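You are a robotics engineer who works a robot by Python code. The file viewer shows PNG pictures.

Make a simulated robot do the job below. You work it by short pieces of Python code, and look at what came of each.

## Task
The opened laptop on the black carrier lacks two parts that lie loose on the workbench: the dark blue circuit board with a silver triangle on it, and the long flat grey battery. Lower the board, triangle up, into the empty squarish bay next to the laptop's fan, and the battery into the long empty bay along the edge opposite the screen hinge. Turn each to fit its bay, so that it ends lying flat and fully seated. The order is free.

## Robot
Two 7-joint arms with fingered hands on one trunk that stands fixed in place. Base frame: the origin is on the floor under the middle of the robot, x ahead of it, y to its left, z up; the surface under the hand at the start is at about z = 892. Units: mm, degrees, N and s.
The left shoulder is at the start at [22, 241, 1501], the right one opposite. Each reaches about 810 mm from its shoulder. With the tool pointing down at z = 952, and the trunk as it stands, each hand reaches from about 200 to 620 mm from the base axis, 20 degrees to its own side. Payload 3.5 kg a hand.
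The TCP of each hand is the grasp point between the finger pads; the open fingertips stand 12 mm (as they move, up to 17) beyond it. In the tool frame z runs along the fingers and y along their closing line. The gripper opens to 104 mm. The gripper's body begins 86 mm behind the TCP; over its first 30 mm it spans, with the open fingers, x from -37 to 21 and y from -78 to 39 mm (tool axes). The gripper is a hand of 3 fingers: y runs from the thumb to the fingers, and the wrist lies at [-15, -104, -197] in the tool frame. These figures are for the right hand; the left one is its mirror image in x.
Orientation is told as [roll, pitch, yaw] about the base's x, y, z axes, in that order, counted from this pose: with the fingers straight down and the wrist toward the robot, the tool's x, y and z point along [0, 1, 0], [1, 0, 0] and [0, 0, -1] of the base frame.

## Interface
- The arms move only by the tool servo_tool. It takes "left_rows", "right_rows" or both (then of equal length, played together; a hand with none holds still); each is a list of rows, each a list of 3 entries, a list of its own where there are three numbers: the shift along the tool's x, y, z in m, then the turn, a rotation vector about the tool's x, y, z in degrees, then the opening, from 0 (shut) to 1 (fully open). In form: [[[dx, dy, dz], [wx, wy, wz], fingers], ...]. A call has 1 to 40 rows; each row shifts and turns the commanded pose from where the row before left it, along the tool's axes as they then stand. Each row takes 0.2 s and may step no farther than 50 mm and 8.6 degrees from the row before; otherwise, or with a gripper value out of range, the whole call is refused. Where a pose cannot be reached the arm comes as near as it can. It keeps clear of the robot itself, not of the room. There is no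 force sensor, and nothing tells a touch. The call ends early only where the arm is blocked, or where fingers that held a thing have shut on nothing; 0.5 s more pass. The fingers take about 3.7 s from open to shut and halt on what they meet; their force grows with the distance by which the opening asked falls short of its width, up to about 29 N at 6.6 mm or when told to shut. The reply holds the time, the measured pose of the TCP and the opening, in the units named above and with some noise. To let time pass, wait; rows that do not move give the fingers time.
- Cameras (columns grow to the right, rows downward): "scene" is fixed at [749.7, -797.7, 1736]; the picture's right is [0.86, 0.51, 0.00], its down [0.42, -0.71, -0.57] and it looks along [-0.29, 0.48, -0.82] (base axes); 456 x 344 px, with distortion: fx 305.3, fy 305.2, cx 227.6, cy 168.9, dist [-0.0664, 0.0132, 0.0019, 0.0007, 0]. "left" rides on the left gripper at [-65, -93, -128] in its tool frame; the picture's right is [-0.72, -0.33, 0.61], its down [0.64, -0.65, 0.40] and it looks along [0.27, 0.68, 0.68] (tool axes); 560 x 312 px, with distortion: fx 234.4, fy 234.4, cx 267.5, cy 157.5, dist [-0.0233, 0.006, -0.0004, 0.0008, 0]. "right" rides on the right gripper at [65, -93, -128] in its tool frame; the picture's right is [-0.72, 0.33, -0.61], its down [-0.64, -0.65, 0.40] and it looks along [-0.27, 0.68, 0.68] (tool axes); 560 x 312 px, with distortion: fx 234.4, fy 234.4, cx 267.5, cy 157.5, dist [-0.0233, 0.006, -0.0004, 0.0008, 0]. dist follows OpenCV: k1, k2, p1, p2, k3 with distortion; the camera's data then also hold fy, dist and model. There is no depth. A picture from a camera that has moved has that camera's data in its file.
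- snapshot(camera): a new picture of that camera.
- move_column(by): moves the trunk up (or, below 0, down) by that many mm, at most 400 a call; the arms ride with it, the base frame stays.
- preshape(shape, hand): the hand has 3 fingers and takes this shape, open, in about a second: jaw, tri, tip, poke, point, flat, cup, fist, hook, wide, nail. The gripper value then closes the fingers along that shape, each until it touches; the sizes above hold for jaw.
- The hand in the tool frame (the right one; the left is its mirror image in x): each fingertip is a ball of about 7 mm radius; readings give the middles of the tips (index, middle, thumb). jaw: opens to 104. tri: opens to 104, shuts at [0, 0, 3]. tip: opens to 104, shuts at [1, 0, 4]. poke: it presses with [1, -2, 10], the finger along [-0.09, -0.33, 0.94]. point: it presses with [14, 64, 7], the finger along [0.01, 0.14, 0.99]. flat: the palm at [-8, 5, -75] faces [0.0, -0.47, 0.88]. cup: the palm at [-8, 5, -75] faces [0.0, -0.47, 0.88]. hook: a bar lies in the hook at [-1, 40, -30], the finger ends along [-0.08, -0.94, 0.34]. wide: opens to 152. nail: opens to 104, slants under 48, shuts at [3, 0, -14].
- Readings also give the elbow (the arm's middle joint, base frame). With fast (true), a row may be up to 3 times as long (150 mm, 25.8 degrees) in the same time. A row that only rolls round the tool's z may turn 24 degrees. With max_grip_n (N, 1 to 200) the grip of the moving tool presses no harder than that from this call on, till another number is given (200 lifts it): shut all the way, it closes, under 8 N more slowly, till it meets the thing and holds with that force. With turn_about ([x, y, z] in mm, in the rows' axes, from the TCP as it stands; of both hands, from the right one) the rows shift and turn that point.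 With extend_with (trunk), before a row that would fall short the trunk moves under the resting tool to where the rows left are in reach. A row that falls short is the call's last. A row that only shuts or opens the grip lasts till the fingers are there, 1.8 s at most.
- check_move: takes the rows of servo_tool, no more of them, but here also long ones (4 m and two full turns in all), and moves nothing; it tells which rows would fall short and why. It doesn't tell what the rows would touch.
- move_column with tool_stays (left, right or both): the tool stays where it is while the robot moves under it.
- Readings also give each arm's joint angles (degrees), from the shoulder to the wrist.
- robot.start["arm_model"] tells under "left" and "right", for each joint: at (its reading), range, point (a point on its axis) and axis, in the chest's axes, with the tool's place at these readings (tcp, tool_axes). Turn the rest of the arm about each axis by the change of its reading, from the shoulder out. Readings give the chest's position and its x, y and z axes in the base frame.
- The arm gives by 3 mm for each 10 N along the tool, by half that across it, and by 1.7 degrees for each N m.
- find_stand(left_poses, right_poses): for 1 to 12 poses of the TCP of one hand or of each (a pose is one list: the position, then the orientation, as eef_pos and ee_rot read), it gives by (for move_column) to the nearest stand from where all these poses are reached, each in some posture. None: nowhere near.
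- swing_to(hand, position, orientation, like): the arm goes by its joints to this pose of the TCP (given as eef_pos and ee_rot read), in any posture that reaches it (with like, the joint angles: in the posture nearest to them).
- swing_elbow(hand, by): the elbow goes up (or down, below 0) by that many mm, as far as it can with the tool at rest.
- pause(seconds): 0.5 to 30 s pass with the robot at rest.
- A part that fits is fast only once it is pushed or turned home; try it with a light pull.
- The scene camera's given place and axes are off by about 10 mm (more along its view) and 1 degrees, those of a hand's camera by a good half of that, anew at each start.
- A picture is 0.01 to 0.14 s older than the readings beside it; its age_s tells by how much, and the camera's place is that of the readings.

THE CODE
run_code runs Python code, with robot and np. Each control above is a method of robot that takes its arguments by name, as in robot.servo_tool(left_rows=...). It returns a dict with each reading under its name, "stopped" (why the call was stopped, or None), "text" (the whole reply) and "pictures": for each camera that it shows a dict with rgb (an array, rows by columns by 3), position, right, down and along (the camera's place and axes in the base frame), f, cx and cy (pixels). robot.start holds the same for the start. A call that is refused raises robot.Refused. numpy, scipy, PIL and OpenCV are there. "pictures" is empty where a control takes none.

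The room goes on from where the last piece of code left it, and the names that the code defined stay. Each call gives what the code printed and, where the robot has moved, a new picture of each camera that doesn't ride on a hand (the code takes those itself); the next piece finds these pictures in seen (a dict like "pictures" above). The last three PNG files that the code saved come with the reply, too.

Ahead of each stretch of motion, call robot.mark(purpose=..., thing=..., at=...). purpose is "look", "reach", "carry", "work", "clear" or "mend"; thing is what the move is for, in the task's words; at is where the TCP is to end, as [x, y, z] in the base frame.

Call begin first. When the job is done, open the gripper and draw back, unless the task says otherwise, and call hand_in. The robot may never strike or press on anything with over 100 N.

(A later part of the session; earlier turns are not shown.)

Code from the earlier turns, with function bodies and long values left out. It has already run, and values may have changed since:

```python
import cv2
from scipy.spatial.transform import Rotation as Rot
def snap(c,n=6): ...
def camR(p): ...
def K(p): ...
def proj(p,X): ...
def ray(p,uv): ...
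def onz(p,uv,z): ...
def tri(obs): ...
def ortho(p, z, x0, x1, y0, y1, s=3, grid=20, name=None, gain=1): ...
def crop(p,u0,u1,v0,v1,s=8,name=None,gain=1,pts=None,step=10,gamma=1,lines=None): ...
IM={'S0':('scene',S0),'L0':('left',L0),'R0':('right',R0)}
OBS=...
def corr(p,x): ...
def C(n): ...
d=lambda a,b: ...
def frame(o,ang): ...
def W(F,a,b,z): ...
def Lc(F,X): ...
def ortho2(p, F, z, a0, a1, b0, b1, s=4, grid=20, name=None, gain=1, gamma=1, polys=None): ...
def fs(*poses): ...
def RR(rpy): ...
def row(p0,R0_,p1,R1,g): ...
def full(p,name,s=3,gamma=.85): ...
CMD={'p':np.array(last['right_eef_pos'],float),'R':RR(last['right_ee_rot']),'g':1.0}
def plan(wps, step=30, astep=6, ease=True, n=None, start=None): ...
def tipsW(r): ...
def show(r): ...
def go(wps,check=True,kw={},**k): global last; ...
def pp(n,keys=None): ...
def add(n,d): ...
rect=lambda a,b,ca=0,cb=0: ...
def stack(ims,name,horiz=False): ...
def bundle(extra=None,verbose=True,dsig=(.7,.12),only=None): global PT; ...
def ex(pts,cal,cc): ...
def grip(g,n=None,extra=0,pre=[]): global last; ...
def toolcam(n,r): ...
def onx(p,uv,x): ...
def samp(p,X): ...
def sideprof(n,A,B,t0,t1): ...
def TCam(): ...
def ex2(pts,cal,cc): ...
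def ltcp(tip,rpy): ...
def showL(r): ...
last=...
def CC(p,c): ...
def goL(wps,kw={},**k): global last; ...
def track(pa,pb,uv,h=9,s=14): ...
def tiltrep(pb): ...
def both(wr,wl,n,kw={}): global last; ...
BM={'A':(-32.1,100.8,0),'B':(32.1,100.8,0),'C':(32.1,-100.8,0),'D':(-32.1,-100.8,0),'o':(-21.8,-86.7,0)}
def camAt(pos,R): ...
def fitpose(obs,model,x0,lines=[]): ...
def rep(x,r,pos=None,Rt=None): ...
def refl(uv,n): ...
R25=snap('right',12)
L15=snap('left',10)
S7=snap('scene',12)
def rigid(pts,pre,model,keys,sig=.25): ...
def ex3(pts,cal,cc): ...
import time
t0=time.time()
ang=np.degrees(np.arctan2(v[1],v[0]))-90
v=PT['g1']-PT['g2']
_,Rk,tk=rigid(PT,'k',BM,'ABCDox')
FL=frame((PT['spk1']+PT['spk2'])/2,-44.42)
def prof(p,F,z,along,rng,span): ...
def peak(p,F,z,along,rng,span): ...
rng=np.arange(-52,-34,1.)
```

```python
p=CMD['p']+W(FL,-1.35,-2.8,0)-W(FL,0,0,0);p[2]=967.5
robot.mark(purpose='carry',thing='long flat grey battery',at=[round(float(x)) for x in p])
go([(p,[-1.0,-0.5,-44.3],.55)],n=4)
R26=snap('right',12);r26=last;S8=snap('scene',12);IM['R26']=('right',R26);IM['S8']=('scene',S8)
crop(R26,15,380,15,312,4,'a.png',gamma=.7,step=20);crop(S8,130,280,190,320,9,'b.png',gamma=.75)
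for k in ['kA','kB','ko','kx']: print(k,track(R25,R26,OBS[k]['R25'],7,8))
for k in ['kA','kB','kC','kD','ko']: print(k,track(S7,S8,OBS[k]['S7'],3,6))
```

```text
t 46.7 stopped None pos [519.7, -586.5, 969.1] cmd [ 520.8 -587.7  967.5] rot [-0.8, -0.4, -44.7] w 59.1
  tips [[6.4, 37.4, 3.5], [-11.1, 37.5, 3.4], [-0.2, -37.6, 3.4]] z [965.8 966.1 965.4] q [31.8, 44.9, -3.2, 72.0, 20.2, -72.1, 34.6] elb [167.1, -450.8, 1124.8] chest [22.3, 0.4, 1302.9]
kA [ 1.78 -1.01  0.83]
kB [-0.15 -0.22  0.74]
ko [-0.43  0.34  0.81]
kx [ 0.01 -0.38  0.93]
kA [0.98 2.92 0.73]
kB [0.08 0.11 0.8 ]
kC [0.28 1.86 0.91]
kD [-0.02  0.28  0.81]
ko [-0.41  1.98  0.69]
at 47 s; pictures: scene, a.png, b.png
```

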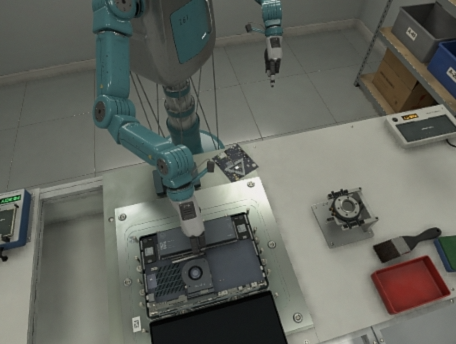

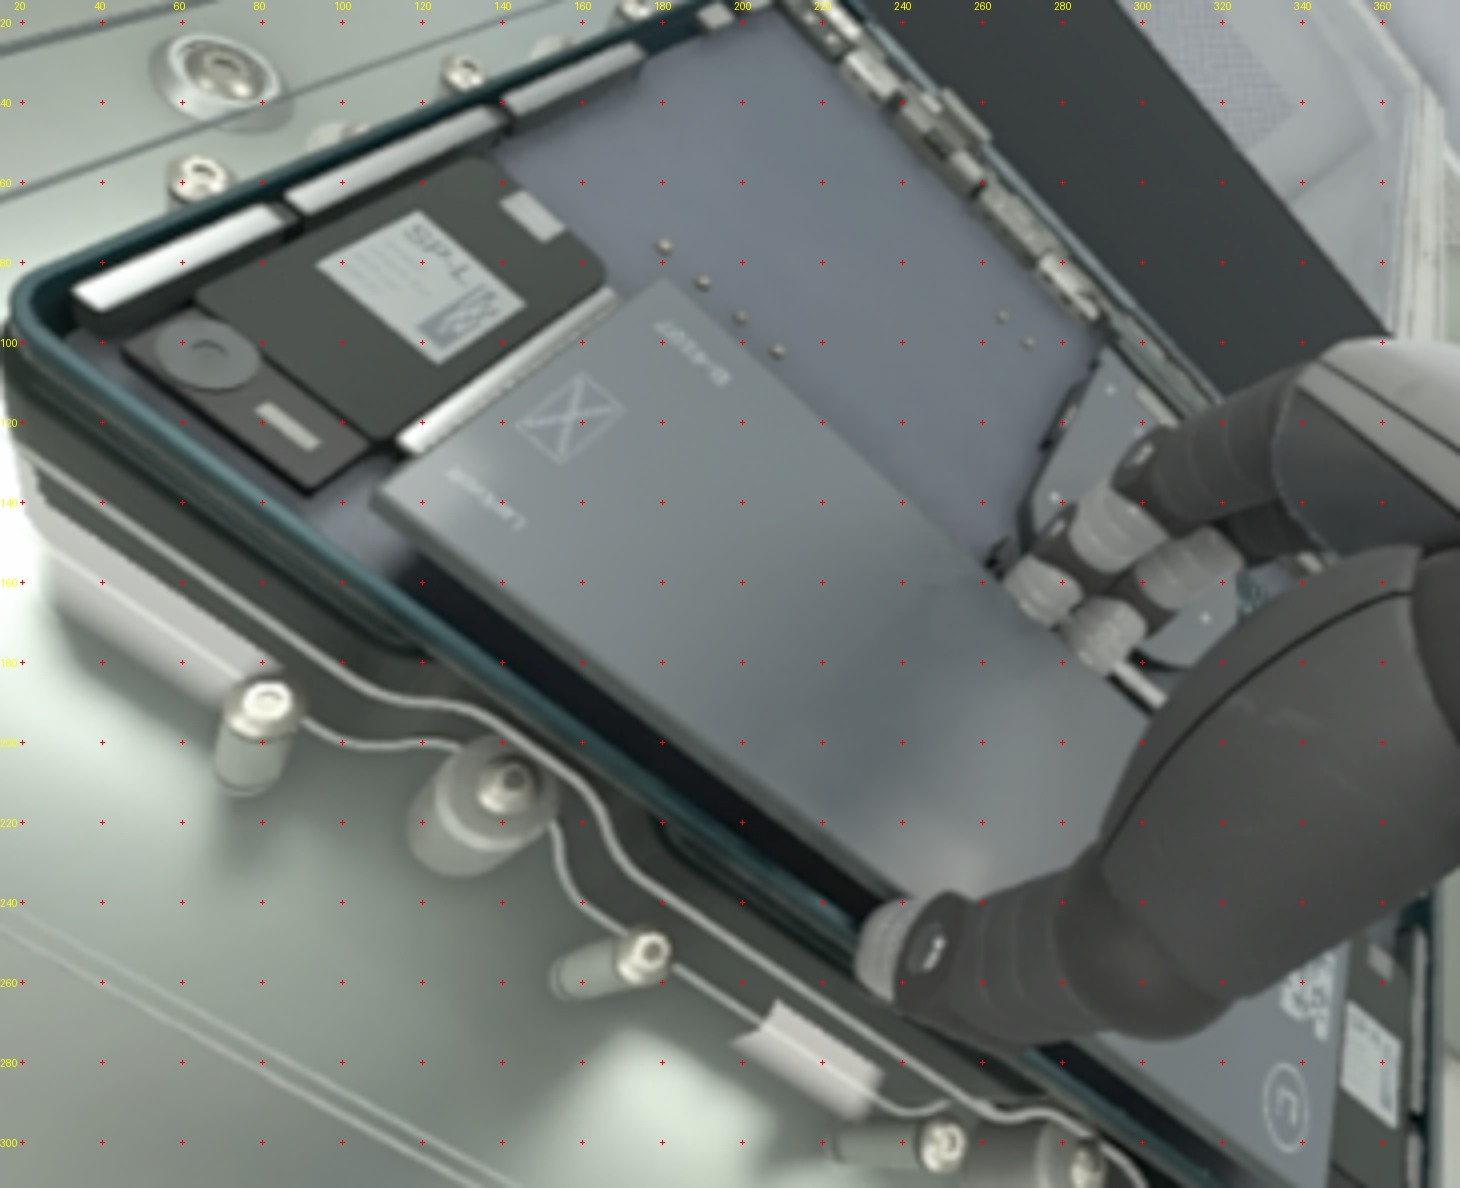

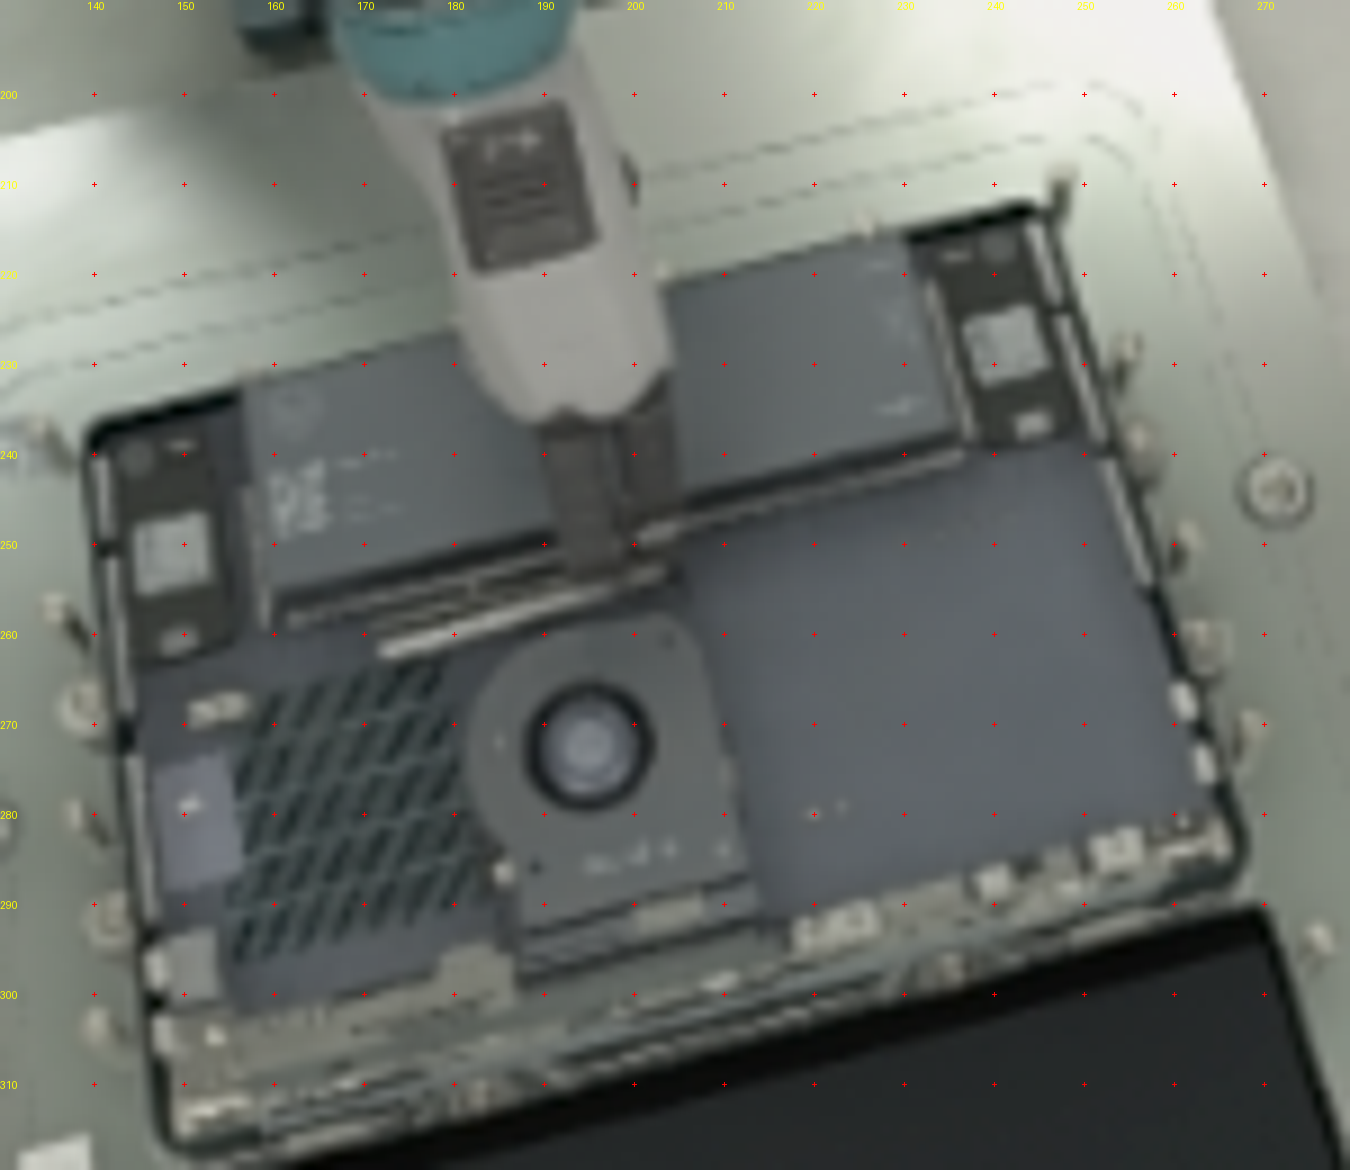

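```python
def patch(p,X,h,s=3):
    g=np.arange(-h*s,h*s+1)/s;A,B=np.meshgrid(g,g,indexing='ij')
    uv=proj(p,np.c_[X[0]+A.ravel(),X[1]+B.ravel(),np.full(A.size,X[2])]).astype(np.float32)
    return cv2.remap(p['rgb'].astype(np.float32).mean(2),uv[:,0].reshape(A.shape),uv[:,1].reshape(A.shape),cv2.INTER_CUBIC,borderMode=cv2.BORDER_REPLICATE)
def xfer(pa,uv,z,pb,h=7,sr=5,s=3,dX=np.zeros(3)):
    X=onz(pa,uv,z)[0];T=patch(pa,X,h,s);I=patch(pb,X+dX,h+sr,s);m=cv2.matchTemplate(I,T,cv2.TM_CCOEFF_NORMED)
    j,i=np.unravel_index(m.argmax(),m.shape);n=sr*s;j=np.clip(j,1,2*n-1);i=np.clip(i,1,2*n-1);f=lambda a,b,c:.5*(a-c)/(a-2*b+c)
    dx=np.array([j-n+f(*m[j-1:j+2,i]),i-n+f(*m[j,i-1:i+2]),0])/s
    return proj(pb,X+dX+dx)[0],m.max(),dx
for k in ['sw','sc','sb','p1','d1','d2','fs','f2','hb','g1','g2','lc1','lc2']:
    uv,c,dx=xfer(C('R25'),OBS[k]['R25'],PT[k][2],C('R26'),h=5);print(k,np.round(uv,1),round(c,2),np.round(dx[:2],1))
    if c>.85: add('R26',{k:tuple(uv)})
add('R26',{'spk1':(121.0,86.0),'spk2':(357.0,280.5),'jA':(108.2,136.5),'jB':(179.9,83.8),'jo':(336.0,291.5),'jx':(157.2,118.8)})
for k in ['kA','kB','kC','kD','ko','kx']:
    dX=np.array([-3,-1.1,-24.5]);print(k,np.round(proj(C('S8'),PT[k]+dX)[0],1))
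uv,c,dx=xfer(C('S7'),(163,242),987.5,C('S8'),h=12,dX=dX+[0,0,1.3]);print(uv,c,dx)
add('S8',{'jA':(229.9,215.1),'jB':(235.3,236.9),'jC':(159.6,255.5),'jD':(156.4,232.8),'jo':(161.7,235.6)})
PT['jC']=PT['kC']+dX;PT['jD']=PT['kD']+dX;PT['jx']=PT['kx']+dX
def ex4(pts,cal,cc): return np.r_[ex3(pts,cal,cc),rigid(pts,'j',BM,'ABCDox')[0]]
bundle(ex4,only=['spk1','spk2','sw','d1','d2','g1','g2','jA','jB','jC','jD','jo'],dsig=(1,.12))
FL=frame((PT['spk1']+PT['spk2'])/2,-45.05)
_,Rk,tk=rigid(PT,'j',BM,'ABCDox');print(Lc(FL,tk),Rk.as_euler('xyz',degrees=True),[np.round(Lc(FL,PT['j'+k]),1) for k in 'ABCD'])
poly=[tuple(Lc(FL,PT['j'+k])[:2]) for k in 'ABCDA']
stack([ortho2(C(n),FL,954.5,-60,45,-160,160,4.5,10,gain=1.5,polys=[poly]) for n in['S0','R26']],'a.png')
print('long rib S0',[peak(C('S0'),FL,954.1,'a',np.arange(22,32,.1),s) for s in[(-92,-76),(-60,0),(25,55),(60,100)]])
```

```text
sw [147.6  68.3] 0.99 [ 1.2 -0.3]
sc [ 66.4 103. ] 0.98 [ 1.  -0.1]
sb [ 86.5 120.8] 0.99 [ 1. -0.]
p1 [193.4  18.3] 0.99 [ 1.6 -0.5]
d1 [265.3  93.3] 0.88 [ 1.6 -1. ]
d2 [271.5 100.3] 0.95 [ 1.3 -1.1]
fs [292.1 111.9] 0.98 [ 1.3 -1.2]
f2 [315.9 168.8] 0.92 [ 1.  -1.6]
hb [232.4  32.9] 0.9 [ 1.8 -0.6]
g1 [85.8 67.4] 0.99 [ 1.1 -0. ]
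g2 [368.5 294.3] 0.98 [-0.1 -1.8]
lc1 [93.2 80.3] 0.99 [ 1.  -0.1]
lc2 [118.7  66.6] 0.99 [ 1.3 -0.3]
kA [229.6 215.4]
kB [235.6 237.2]
kC [160.  255.7]
kD [156.8 232.7]
ko [162.6 235.6]
kx [229.1 225.6]
[162.99770105 244.74120428] 0.929263 [-1.27975485 -0.2547257   0.        ]
cost 85.29086070756776
scene [-2.59  2.48  0.09  0.85 -0.07 -0.56] [3.3  3.27 1.58 0.2  0.2  0.16]
left [0.41 0.25 0.95 0.27 0.05 0.82] [1.64 1.5  1.41 0.18 0.18 0.18]
right [-0.87 -1.1  -1.72  0.49 -0.27 -0.  ] [0.61 0.62 1.07 0.13 0.13 0.11]
L0 [-0.15 -0.24  1.19 -0.    0.07 -0.03]
R0 [ 0.52  0.22  0.83  0.06 -0.01  0.06]
R1 [ 0.31 -0.14 -0.17 -0.03 -0.02 -0.04]
L1 [ 0.17  0.26 -1.1   0.03 -0.06  0.09]
R2 [ 0.2   0.49 -0.62  0.03 -0.01  0.01]
R3 [ 0.   -0.05 -0.32 -0.01 -0.04 -0.02]
R4 [ 0.33  0.06  1.54  0.05  0.02 -0.02]
R8 [-0.9   0.14 -0.3  -0.05  0.   -0.01]
R11 [ 0.06 -0.65 -0.4  -0.02  0.    0.03]
R13 [ 0.  0. -0.  0. -0. -0.]
R25 [-0.42 -0.59 -0.55 -0.    0.03  0.01]
R26 [-0.23  0.43  0.21  0.01  0.02 -0.01]
spk1 [ 612.7 -504.1  955.4] [0.9 0.9 1.2] {'S0': [0.0, 0.0], 'R0': [-0.1, -0.2], 'R25': [0.3, 0.2], 'R26': [-0.2, -0.1]}
spk2 [ 435.3 -683.7  955.4] [1.  1.1 1.2] {'S0': [-0.1, 0.0], 'R0': [-0.3, -0.1], 'R26': [0.1, -0.0]}
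sw [ 631.5 -522.   956.3] [1.1 1.  1.3] {'S0': [-0.1, 0.0], 'R25': [0.0, 0.0], 'R26': [-0.0, -0.0]}
d1 [ 640.2 -643.9  950.9] [1.1 1.2 1.3] {'S0': [0.6, -0.1], 'R25': [-0.0, -0.0], 'R26': [0.1, 0.2]}
d2 [ 633.1 -650.7  950.5] [1.1 1.2 1.3] {'S0': [-0.2, 0.0], 'R25': [-0.0, -0.0], 'R26': [-0.0, -0.0]}
g1 [ 621.1 -486.2  956.3] [1.  0.9 1.2] {'S0': [-0.2, 0.1], 'R0': [0.7, 0.0], 'R25': [-0.1, -0.0], 'R26': [0.0, 0.0]}
g2 [ 419.6 -692.8  956.3] [1.  1.1 1.2] {'S0': [0.2, 0.4], 'R0': [-0.0, 0.0], 'R25': [0.1, 0.1], 'R26': [-0.1, 0.0]}
jA [ 568.9 -492.7  968.8] [0.9 0.9 1.4] {'R26': [-0.0, -0.0], 'S8': [-0.5, -0.0]}
jB [ 614.  -538.3  967.5] [0.9 1.  1.2] {'R26': [-0.0, -0.0], 'S8': [0.2, -0.0]}
jo [ 444.2 -633.1  967.2] [0.9 0.9 1.1] {'R26': [-0.1, -0.2], 'S8': [0.4, -0.3]}
jC [ 471.1 -680.3  966. ] [1.  0.9 1.4] {'S8': [-0.1, 0.0]}
jD [ 425.9 -634.8  967.3] [1.  0.9 1.2] {'S8': [-0.1, -0.4]}
[ -8.08810708   2.35504942 967.43501247] [  0.43048214   1.16010643 -45.17461435] [array([-39.9, 103.2, 968.8]), array([ 24.2, 103. , 967.5]), array([ 23.8, -98.5, 966. ]), array([-40.4, -98.4, 967.3])]
long rib S0 [np.float64(28.4), np.float64(28.1), np.float64(28.1), np.float64(28.5)]
at 47 s; pictures: a.png
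```

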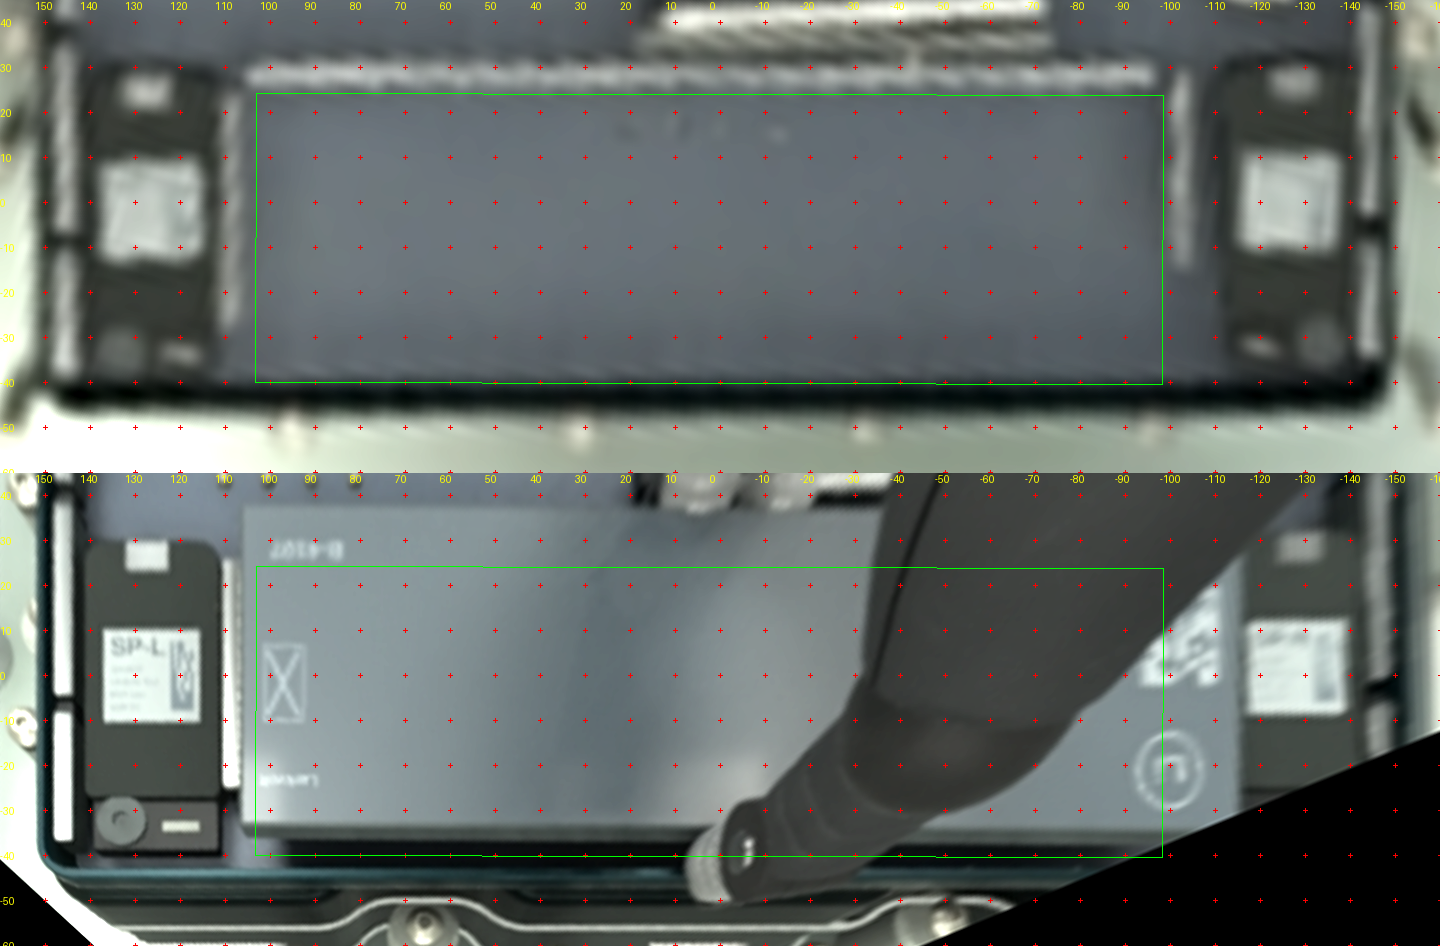

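```python
p=CMD['p']+W(FL,0,.7,0)-W(FL,0,0,0)+[0,0,-3.3]
robot.mark(purpose='carry',thing='long flat grey battery',at=[round(float(x)) for x in p])
rows,end=plan([(p,[-1.2,-0.5,-44.25],.55)],n=2);CMD.update(end)
rows+=[[[0,0,0],[0,0,0],.55]]
grip(.70,pre=rows)
R27=snap('right',12);r27=last;S9=snap('scene',12)
crop(R27,15,380,15,312,4,'a.png',gamma=.7,step=20);crop(S9,130,280,190,320,9,'b.png',gamma=.75)
```

```text
t 48.7 stopped None pos [522.8, -586.8, 967.2] cmd [ 521.3 -587.2  964.2] rot [-1.2, -0.9, -44.1] w 72.2
  tips [[6.4, 43.5, 3.6], [-10.9, 42.9, 3.6], [-0.2, -46.1, 2.3]] z [964.2 964.5 964.2] q [31.5, 44.7, -3.4, 72.0, 19.7, -71.2, 34.6] elb [167.3, -452.7, 1121.8] chest [22.4, 0.3, 1302.8]
at 49 s; pictures: scene, a.png, b.png
```

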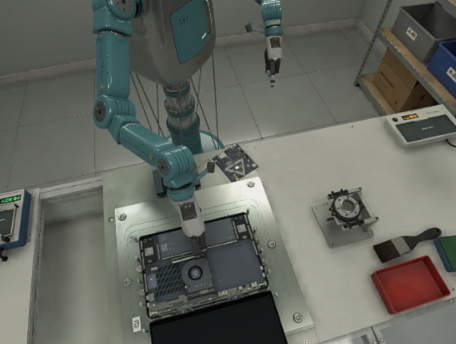

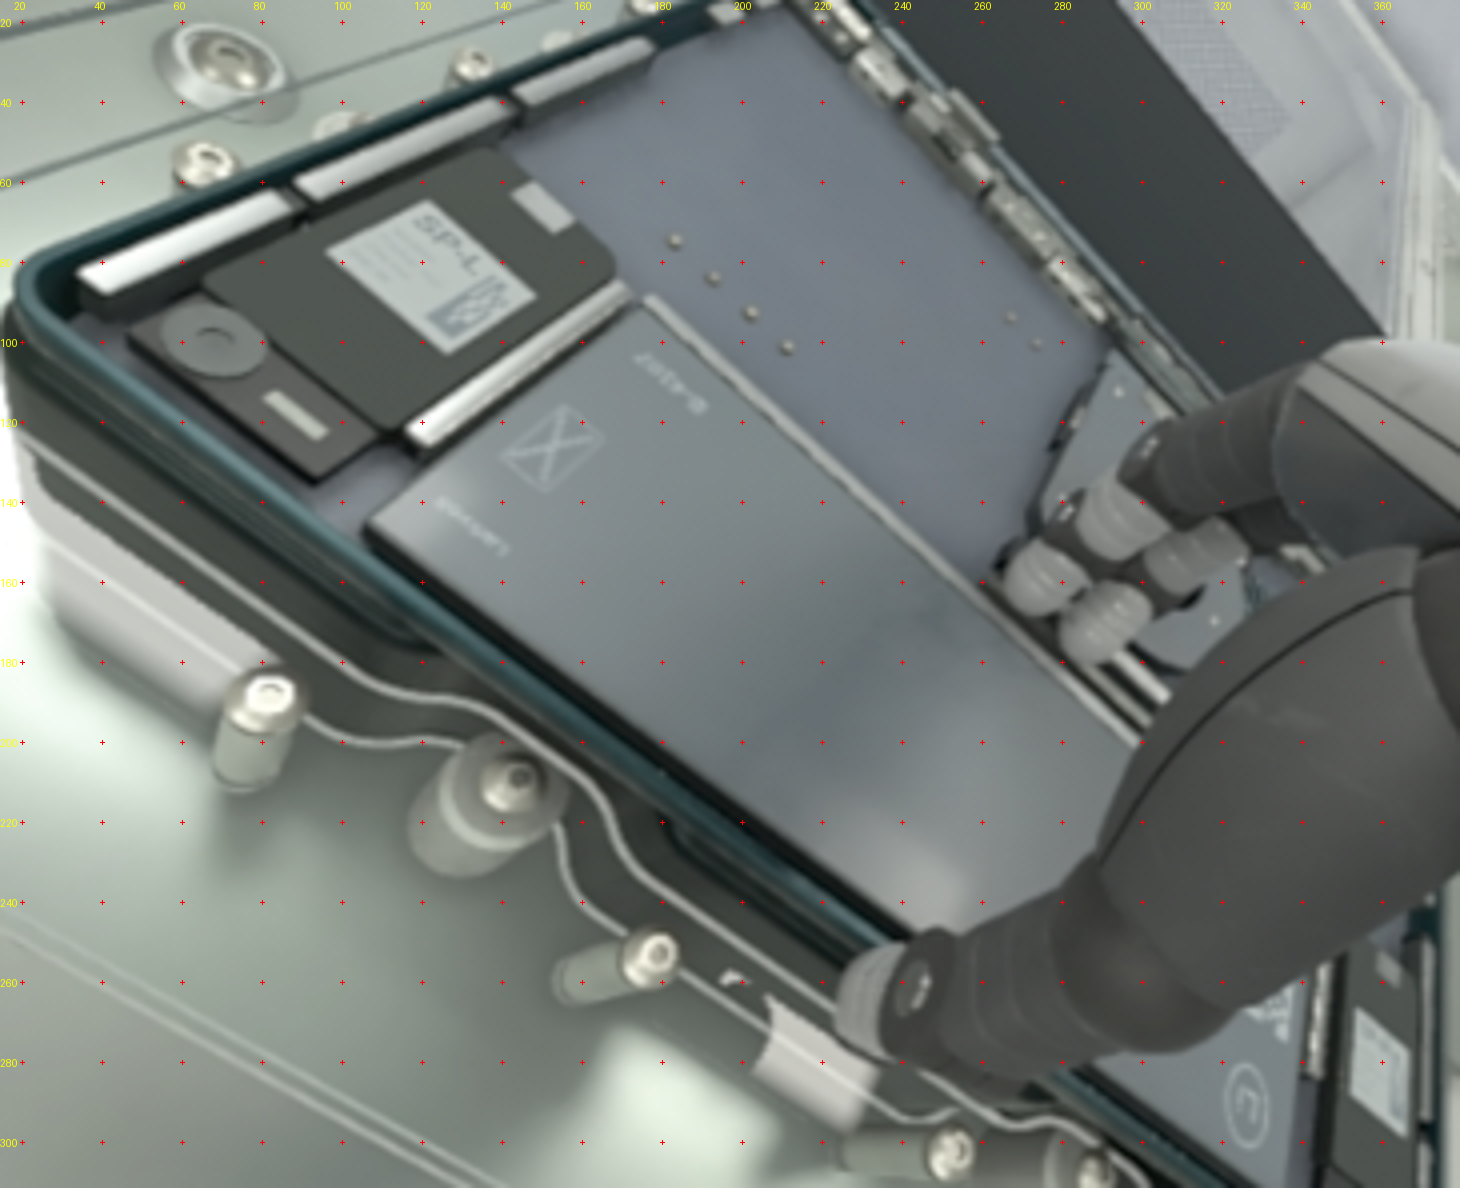

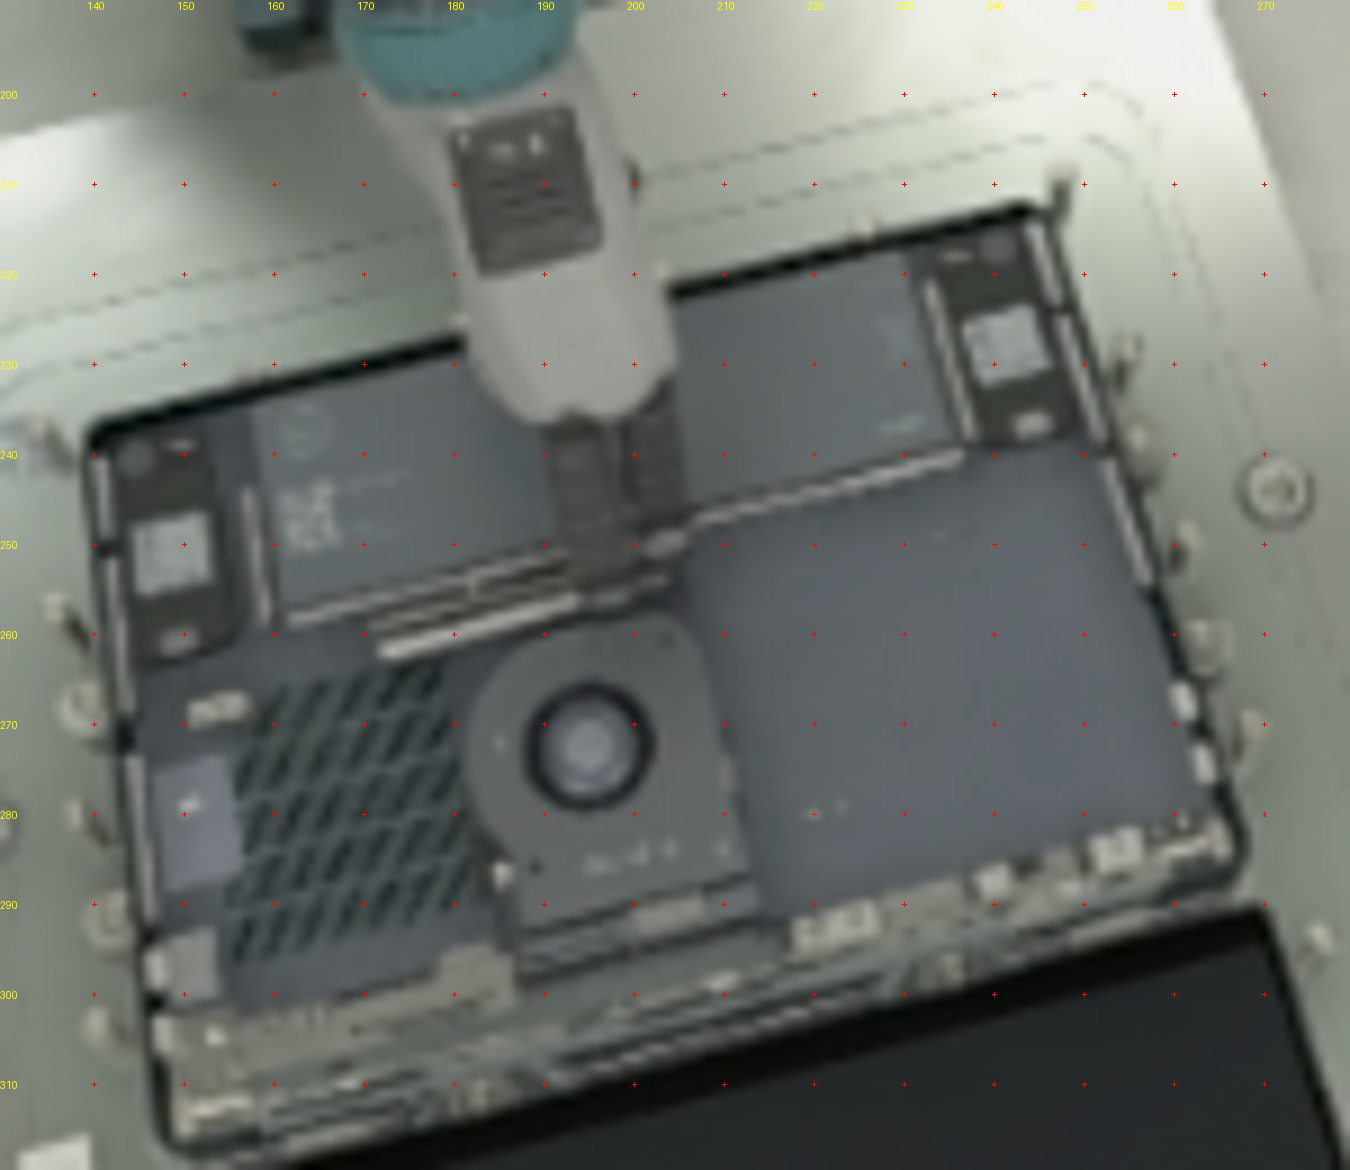

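```python
IM['R27']=('right',R27);IM['S9']=('scene',S9)
for k in ['sw','sc','sb','p1','d1','d2','fs','f2','hb','g1','g2','lc1','lc2','spk1','spk2']:
    if 'R26' not in OBS[k]: continue
    uv,c,dx=xfer(C('R26'),OBS[k]['R26'],PT[k][2],C('R27'),h=12 if 'spk' in k else 5)
    if c>.85: add('R27',{k:tuple(uv)})
    else: print('skip',k,c)
add('R27',{'hA':(106.0,144.6),'hB':(173.5,91.2),'ho':(326.0,290.8),'hx':(152.6,126.3)})
add('S9',{'hA':(229.8,217.2),'hD':(157.2,235.3),'ho':(163.0,237.6),'hB':(235.0,238.8),'hC':(160.7,257.3)})
for k in 'CDx': PT['h'+k]=PT['j'+k]-[0,0,12]
def ex5(pts,cal,cc): return np.r_[ex4(pts,cal,cc),rigid(pts,'h',BM,'ABCDox')[0]]
bundle(ex5,only=['spk1','spk2','d1','d2','hA','hB','hC','hD','ho'],dsig=(1,.12))
FL=frame((PT['spk1']+PT['spk2'])/2,-45.05)
_,Rk,tk=rigid(PT,'h',BM,'ABCDox');print(Lc(FL,tk),Rk.as_euler('xyz',degrees=True),[np.round(Lc(FL,PT['h'+k]),1) for k in 'ABCD'])
stack([ortho2(C(n),FL,954.5,15,165,0,160,5,10,gain=1.5,polys=[rect(54.7,60.7,87.5,80)]) for n in['S0','R27']],'a.png',True)
stack([ortho2(C(n),FL,950,15,165,0,160,5,10,gain=1.5,polys=[rect(54.7,60.7,87.5,80)]) for n in['R25','R27']],'b.png',True)
crop(L15,295,400,0,75,12,'c.png',gamma=.75)
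```

```text
skip f2 0.80200124
cost 95.69269132452729
scene [-2.91  2.31  0.44  0.85 -0.08 -0.56] [3.21 3.18 1.44 0.19 0.19 0.15]
left [0.37 0.25 0.89 0.27 0.05 0.81] [1.62 1.5  1.41 0.18 0.18 0.17]
right [-0.93 -1.13 -1.81  0.51 -0.27 -0.01] [0.61 0.6  1.06 0.13 0.13 0.11]
L0 [-0.14 -0.24  1.2  -0.    0.07 -0.03]
R0 [ 0.57  0.17  0.78  0.06 -0.02  0.07]
R1 [ 0.36 -0.15 -0.18 -0.03 -0.03 -0.04]
L1 [ 0.17  0.25 -1.12  0.03 -0.06  0.09]
R2 [ 0.28  0.5  -0.61  0.03 -0.01  0.01]
R3 [ 0.04 -0.07 -0.28 -0.01 -0.04 -0.02]
R4 [ 0.37  0.08  1.53  0.05  0.02 -0.02]
R8 [-0.86  0.16 -0.32 -0.05 -0.   -0.01]
R11 [ 0.17 -0.64 -0.36 -0.02 -0.    0.03]
R13 [-0.  0. -0. -0.  0. -0.]
R25 [-0.17 -0.46 -0.61 -0.02  0.02  0.02]
R26 [ 0.04  0.59  0.15 -0.01  0.01 -0.01]
R27 [-0.98 -0.25  0.1   0.05  0.02 -0.03]
spk1 [ 612.4 -504.2  955.7] [0.9 0.9 1.2] {'S0': [-0.0, 0.1], 'R0': [-0.1, -0.2], 'R25': [0.4, 0.3], 'R26': [-0.1, -0.1], 'R27': [-0.2, -0.2]}
spk2 [ 435.1 -683.7  955.7] [0.9 1.  1.1] {'S0': [-0.2, 0.0], 'R0': [-0.3, -0.1], 'R26': [0.1, 0.0], 'R27': [0.0, -0.1]}
d1 [ 640.  -643.8  951.2] [1.  1.2 1.2] {'S0': [0.5, -0.0], 'R25': [-0.1, -0.0], 'R26': [0.1, 0.1], 'R27': [0.1, 0.0]}
d2 [ 632.9 -650.7  950.9] [1.  1.2 1.2] {'S0': [-0.2, 0.0], 'R25': [-0.0, -0.0], 'R26': [-0.0, -0.1], 'R27': [-0.0, 0.0]}
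hA [ 568.9 -492.7  955.7] [0.9 0.9 1.4] {'R27': [-0.3, -0.1], 'S9': [-0.3, -0.0]}
hB [ 614.8 -537.2  954.7] [0.9 1.  1.2] {'R27': [0.5, 0.2], 'S9': [0.9, -0.3]}
ho [ 445.9 -634.   955.2] [0.9 0.9 1.1] {'R27': [0.0, -0.1], 'S9': [0.3, -0.0]}
hD [ 427.4 -636.   955.3] [0.9 0.9 1.2] {'S9': [0.1, -0.5]}
hC [ 473.1 -681.   954.4] [1.  0.9 1.5] {'S9': [0.2, 0.3]}
[ -7.02789814   3.1725474  955.01446494] [  0.10734634   0.88876318 -44.59147116] [array([-39.7, 103.5, 955.7]), array([ 24.2, 104.5, 954.7]), array([ 25.8, -97.4, 954.4]), array([-38.3, -97.9, 955.3])]
at 49 s; pictures: a.png, b.png, c.png
```

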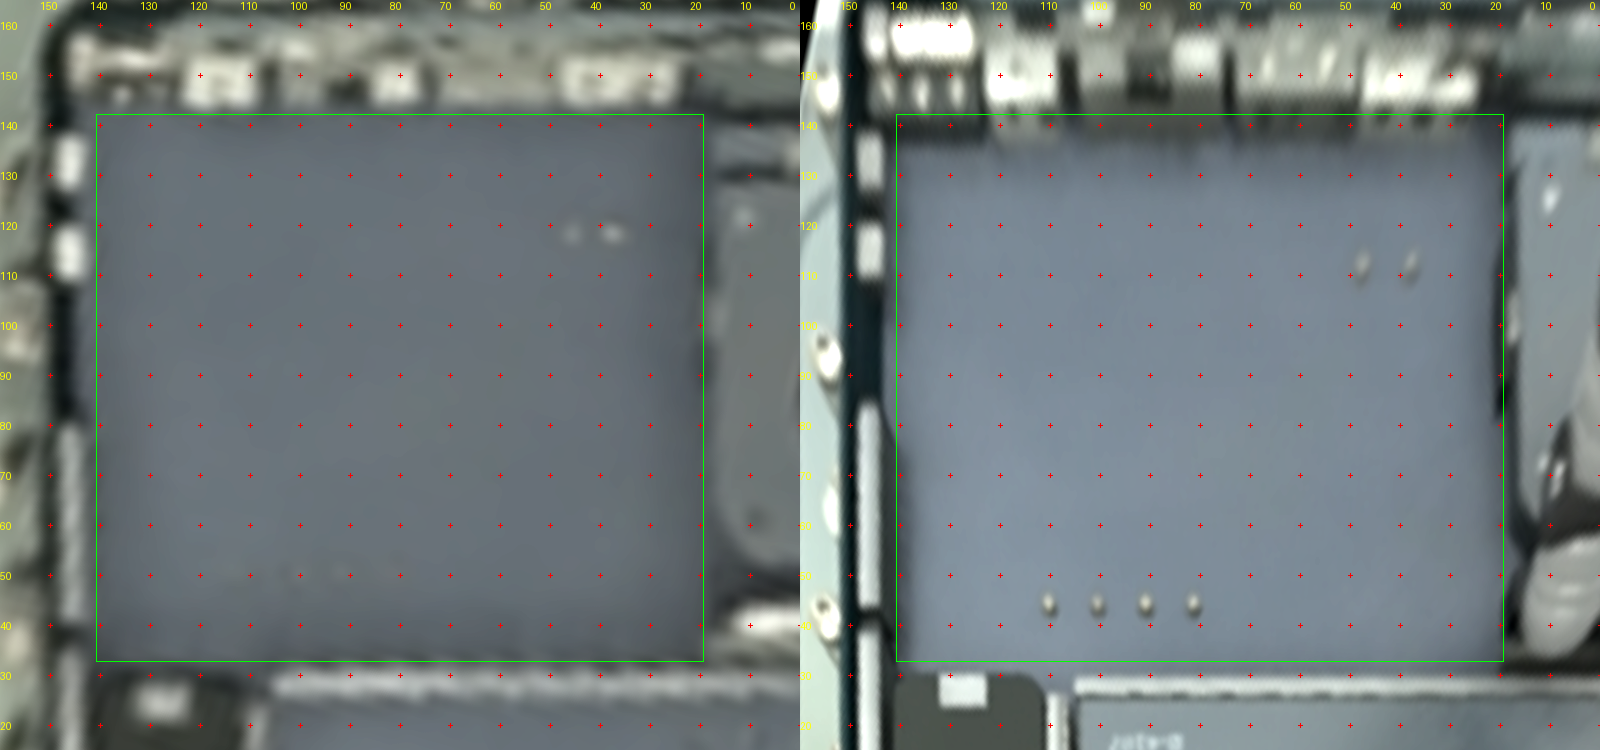

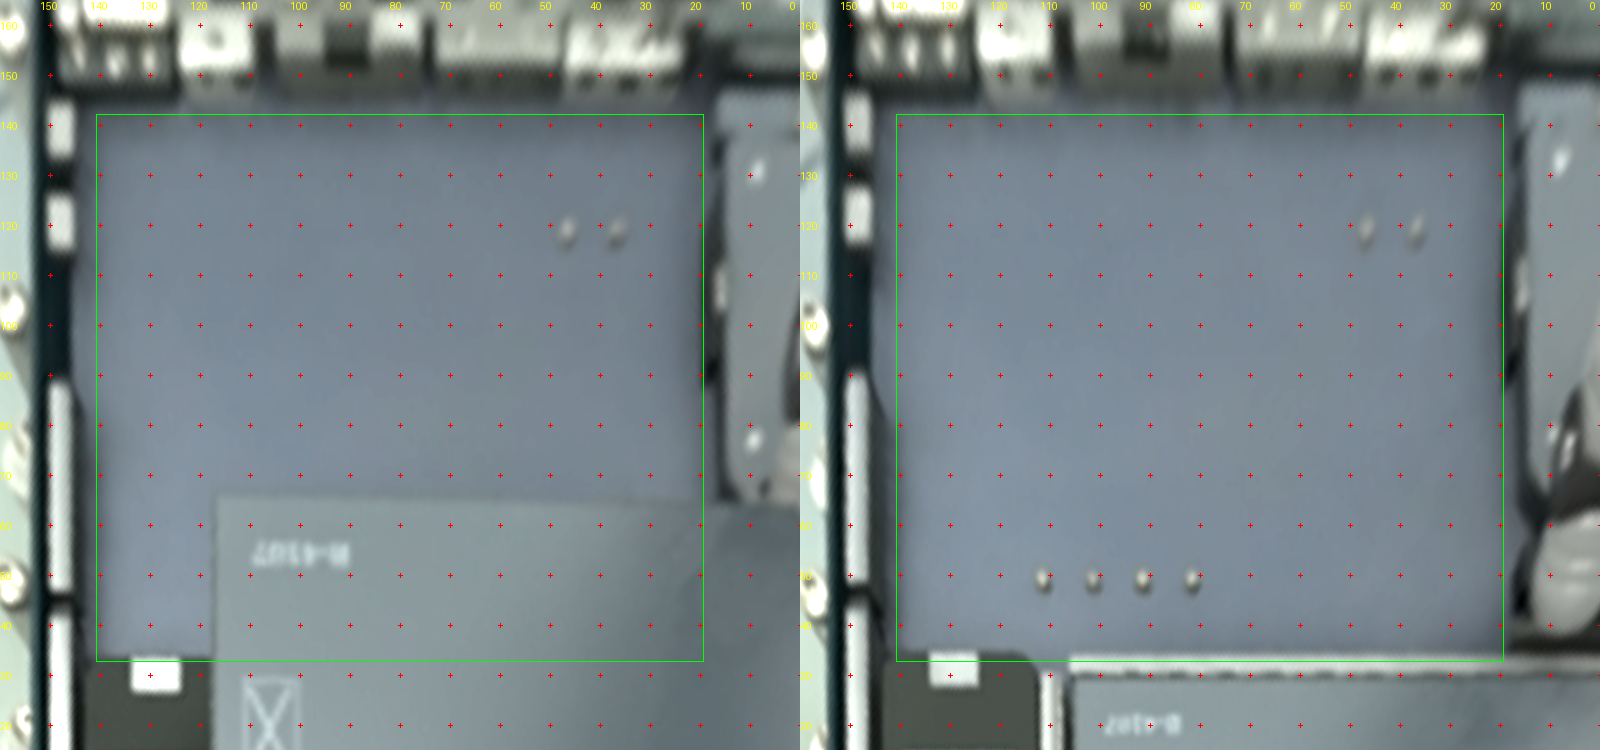

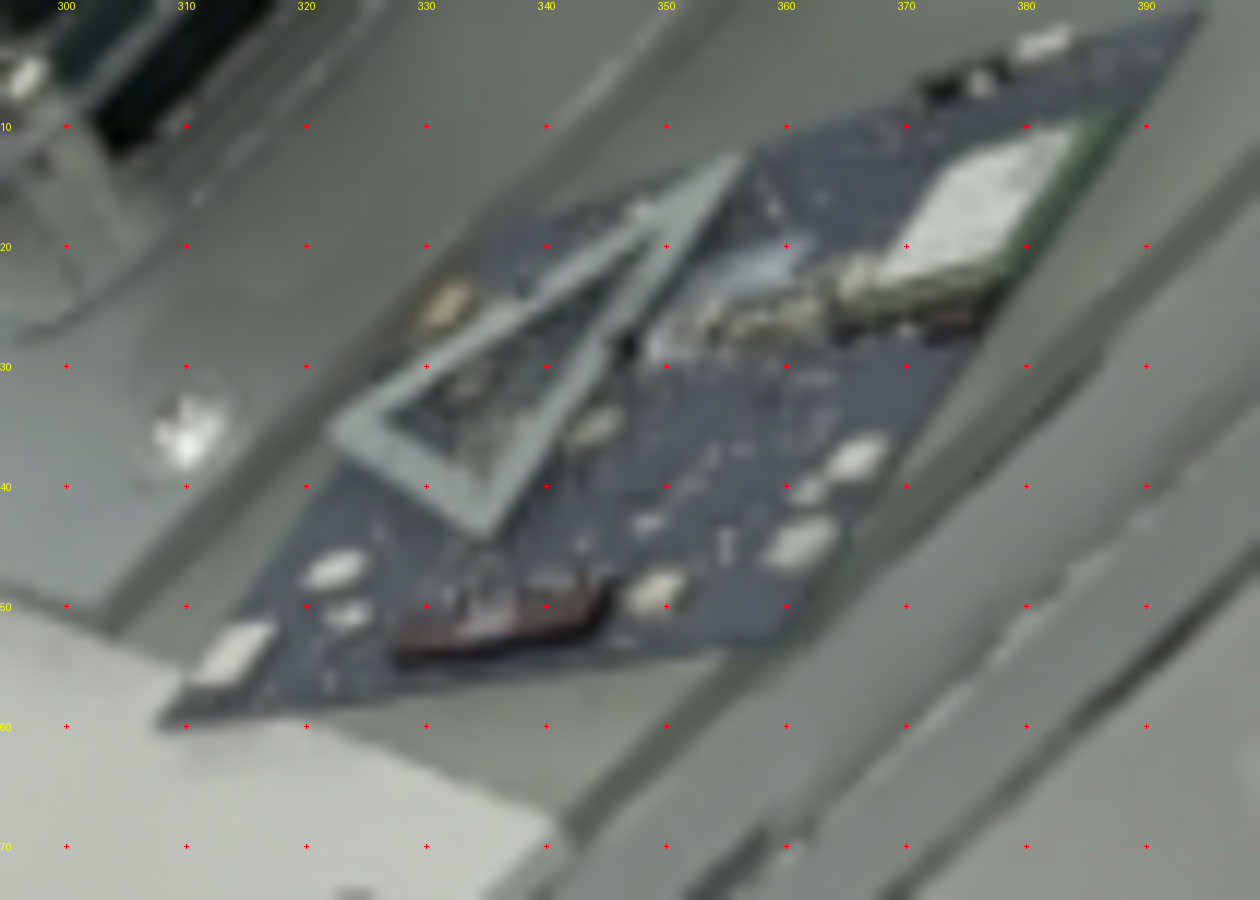

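```python
v=PT['bB']-PT['bA']+PT['bC']-PT['bD'];v2=PT['bA']-PT['bD']+PT['bB']-PT['bC']
angb=(np.degrees(np.arctan2(v[1],v[0]))+np.degrees(np.arctan2(v2[1],v2[0]))-90)/2
FB=frame(np.mean([PT[k] for k in['bA','bB','bC','bD']],0),angb);zb=np.mean([PT[k][2] for k in['bA','bB','bC','bD']]);FE=frame(PT['mat'],-45.0)
print(angb,FB[0],zb,PT['mat'],Lc(FE,W(FB,0,0,zb)))
PM={k:tuple(np.round(Lc(FB,PT[k])-[0,0,zb],2)) for k in ['bA','bB','bC','bD','w1','w2','w3','w4','t1','t2','t3','i1','i2','i3','wl1','wl2','wl3','wl4','lil']};print(PM)
for z in [968,1000]:
    print(robot.check_move(right_rows=[row(CMD['p'],CMD['R'],W(FL,87.5,80,z),RR([0,0,-45]),1)])['text'].split('\n')[0])
robot.mark(purpose='clear',thing='long flat grey battery',at=[515,-575,995])
go([([515,-575,995],[0,0,-42],.7)],n=2,ease=False)
tg=W(FB,-20,-4,1065)
robot.mark(purpose='reach',thing='dark blue circuit board',at=[round(float(x)) for x in W(FB,-20,-4,905)])
go([(tg,[0,0,angb+90],.52)],n=17)
R28=snap('right',8);IM['R28']=('right',R28)
crop(R28,0,560,0,312,3,'a.png',step=20,lines=[pp('R28',['bA','bB','bC','bD','bA'])],gamma=.8)
```

```text
-24.104605380220292 [ 467.72956869 -285.94598946] 893.3976084744228 [ 462.14923256 -195.36507442  891.28298525] [ 67.99627279 -60.10448575 893.39760847]
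{'bA': (np.float64(-60.27), np.float64(54.39), np.float64(-0.16)), 'bB': (np.float64(60.43), np.float64(54.61), np.float64(0.14)), 'bC': (np.float64(60.63), np.float64(-54.43), np.float64(0.29)), 'bD': (np.float64(-60.8), np.float64(-54.57), np.float64(-0.28)), 'w1': (np.float64(46.68), np.float64(43.88), np.float64(3.39)), 'w2': (np.float64(36.24), np.float64(27.26), np.float64(2.6)), 'w3': (np.float64(-40.62), np.float64(-50.94), np.float64(3.69)), 'w4': (np.float64(-57.48), np.float64(40.99), np.float64(2.77)), 't1': (np.float64(2.17), np.float64(30.19), np.float64(5.17)), 't2': (np.float64(63.97), np.float64(-5.37), np.float64(4.46)), 't3': (np.float64(4.95), np.float64(-47.95), np.float64(4.18)), 'i1': (np.float64(10.6), np.float64(18.12), np.float64(4.84)), 'i2': (np.float64(51.87), np.float64(-4.41), np.float64(2.67)), 'i3': (np.float64(10.29), np.float64(-33.92), np.float64(5.22)), 'wl1': (np.float64(-57.68), np.float64(-7.69), np.float64(2.99)), 'wl2': (np.float64(-39.43), np.float64(-7.41), np.float64(4.32)), 'wl3': (np.float64(-38.37), np.float64(-30.13), np.float64(3.58)), 'wl4': (np.float64(-57.33), np.float64(-29.9), np.float64(3.07)), 'lil': (np.float64(-10.26), np.float64(47.22), np.float64(3.84))}
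right hand would fall short: row 1 (row 1: the arm is stretched; short by 30.0 mm and 0.0 degrees; the last pose is in reach with the trunk moved by -100.0 mm; with extend_with the robot looks for a place from which the rows are in reach)
right hand would fall short: row 1 (row 1: the arm is stretched; short by 24.0 mm and 0.0 degrees; the last pose is in reach with the trunk moved by -100.0 mm; with extend_with the robot looks for a place from which the rows are in reach)
t 49.5 stopped None pos [516.2, -575.4, 993.0] cmd [ 515. -575.  995.] rot [0.0, 0.1, -42.1] w 72.5
  tips [[6.4, 43.5, 3.6], [-11.0, 43.7, 4.5], [0.1, -44.5, 2.7]] z [989.3 988.4 990.4] q [30.1, 46.7, -1.2, 78.4, 23.6, -76.3, 33.6] elb [161.9, -461.0, 1125.3] chest [22.8, 0.0, 1302.8]
t 53.3 stopped None pos [447.5, -281.6, 1063.5] cmd [ 447.8 -281.4 1065. ] rot [0.1, -0.2, 65.8] w 53.7
  tips [[5.8, 33.6, 4.0], [-10.8, 33.9, 4.0], [-0.3, -35.4, 2.4]] z [1059.6 1059.6 1061. ] q [36.3, 47.9, -15.0, 103.5, 82.3, -89.9, -36.6] elb [176.1, -460.1, 1140.4] chest [22.7, -0.1, 1302.9]
at 53 s; pictures: scene, a.png
```

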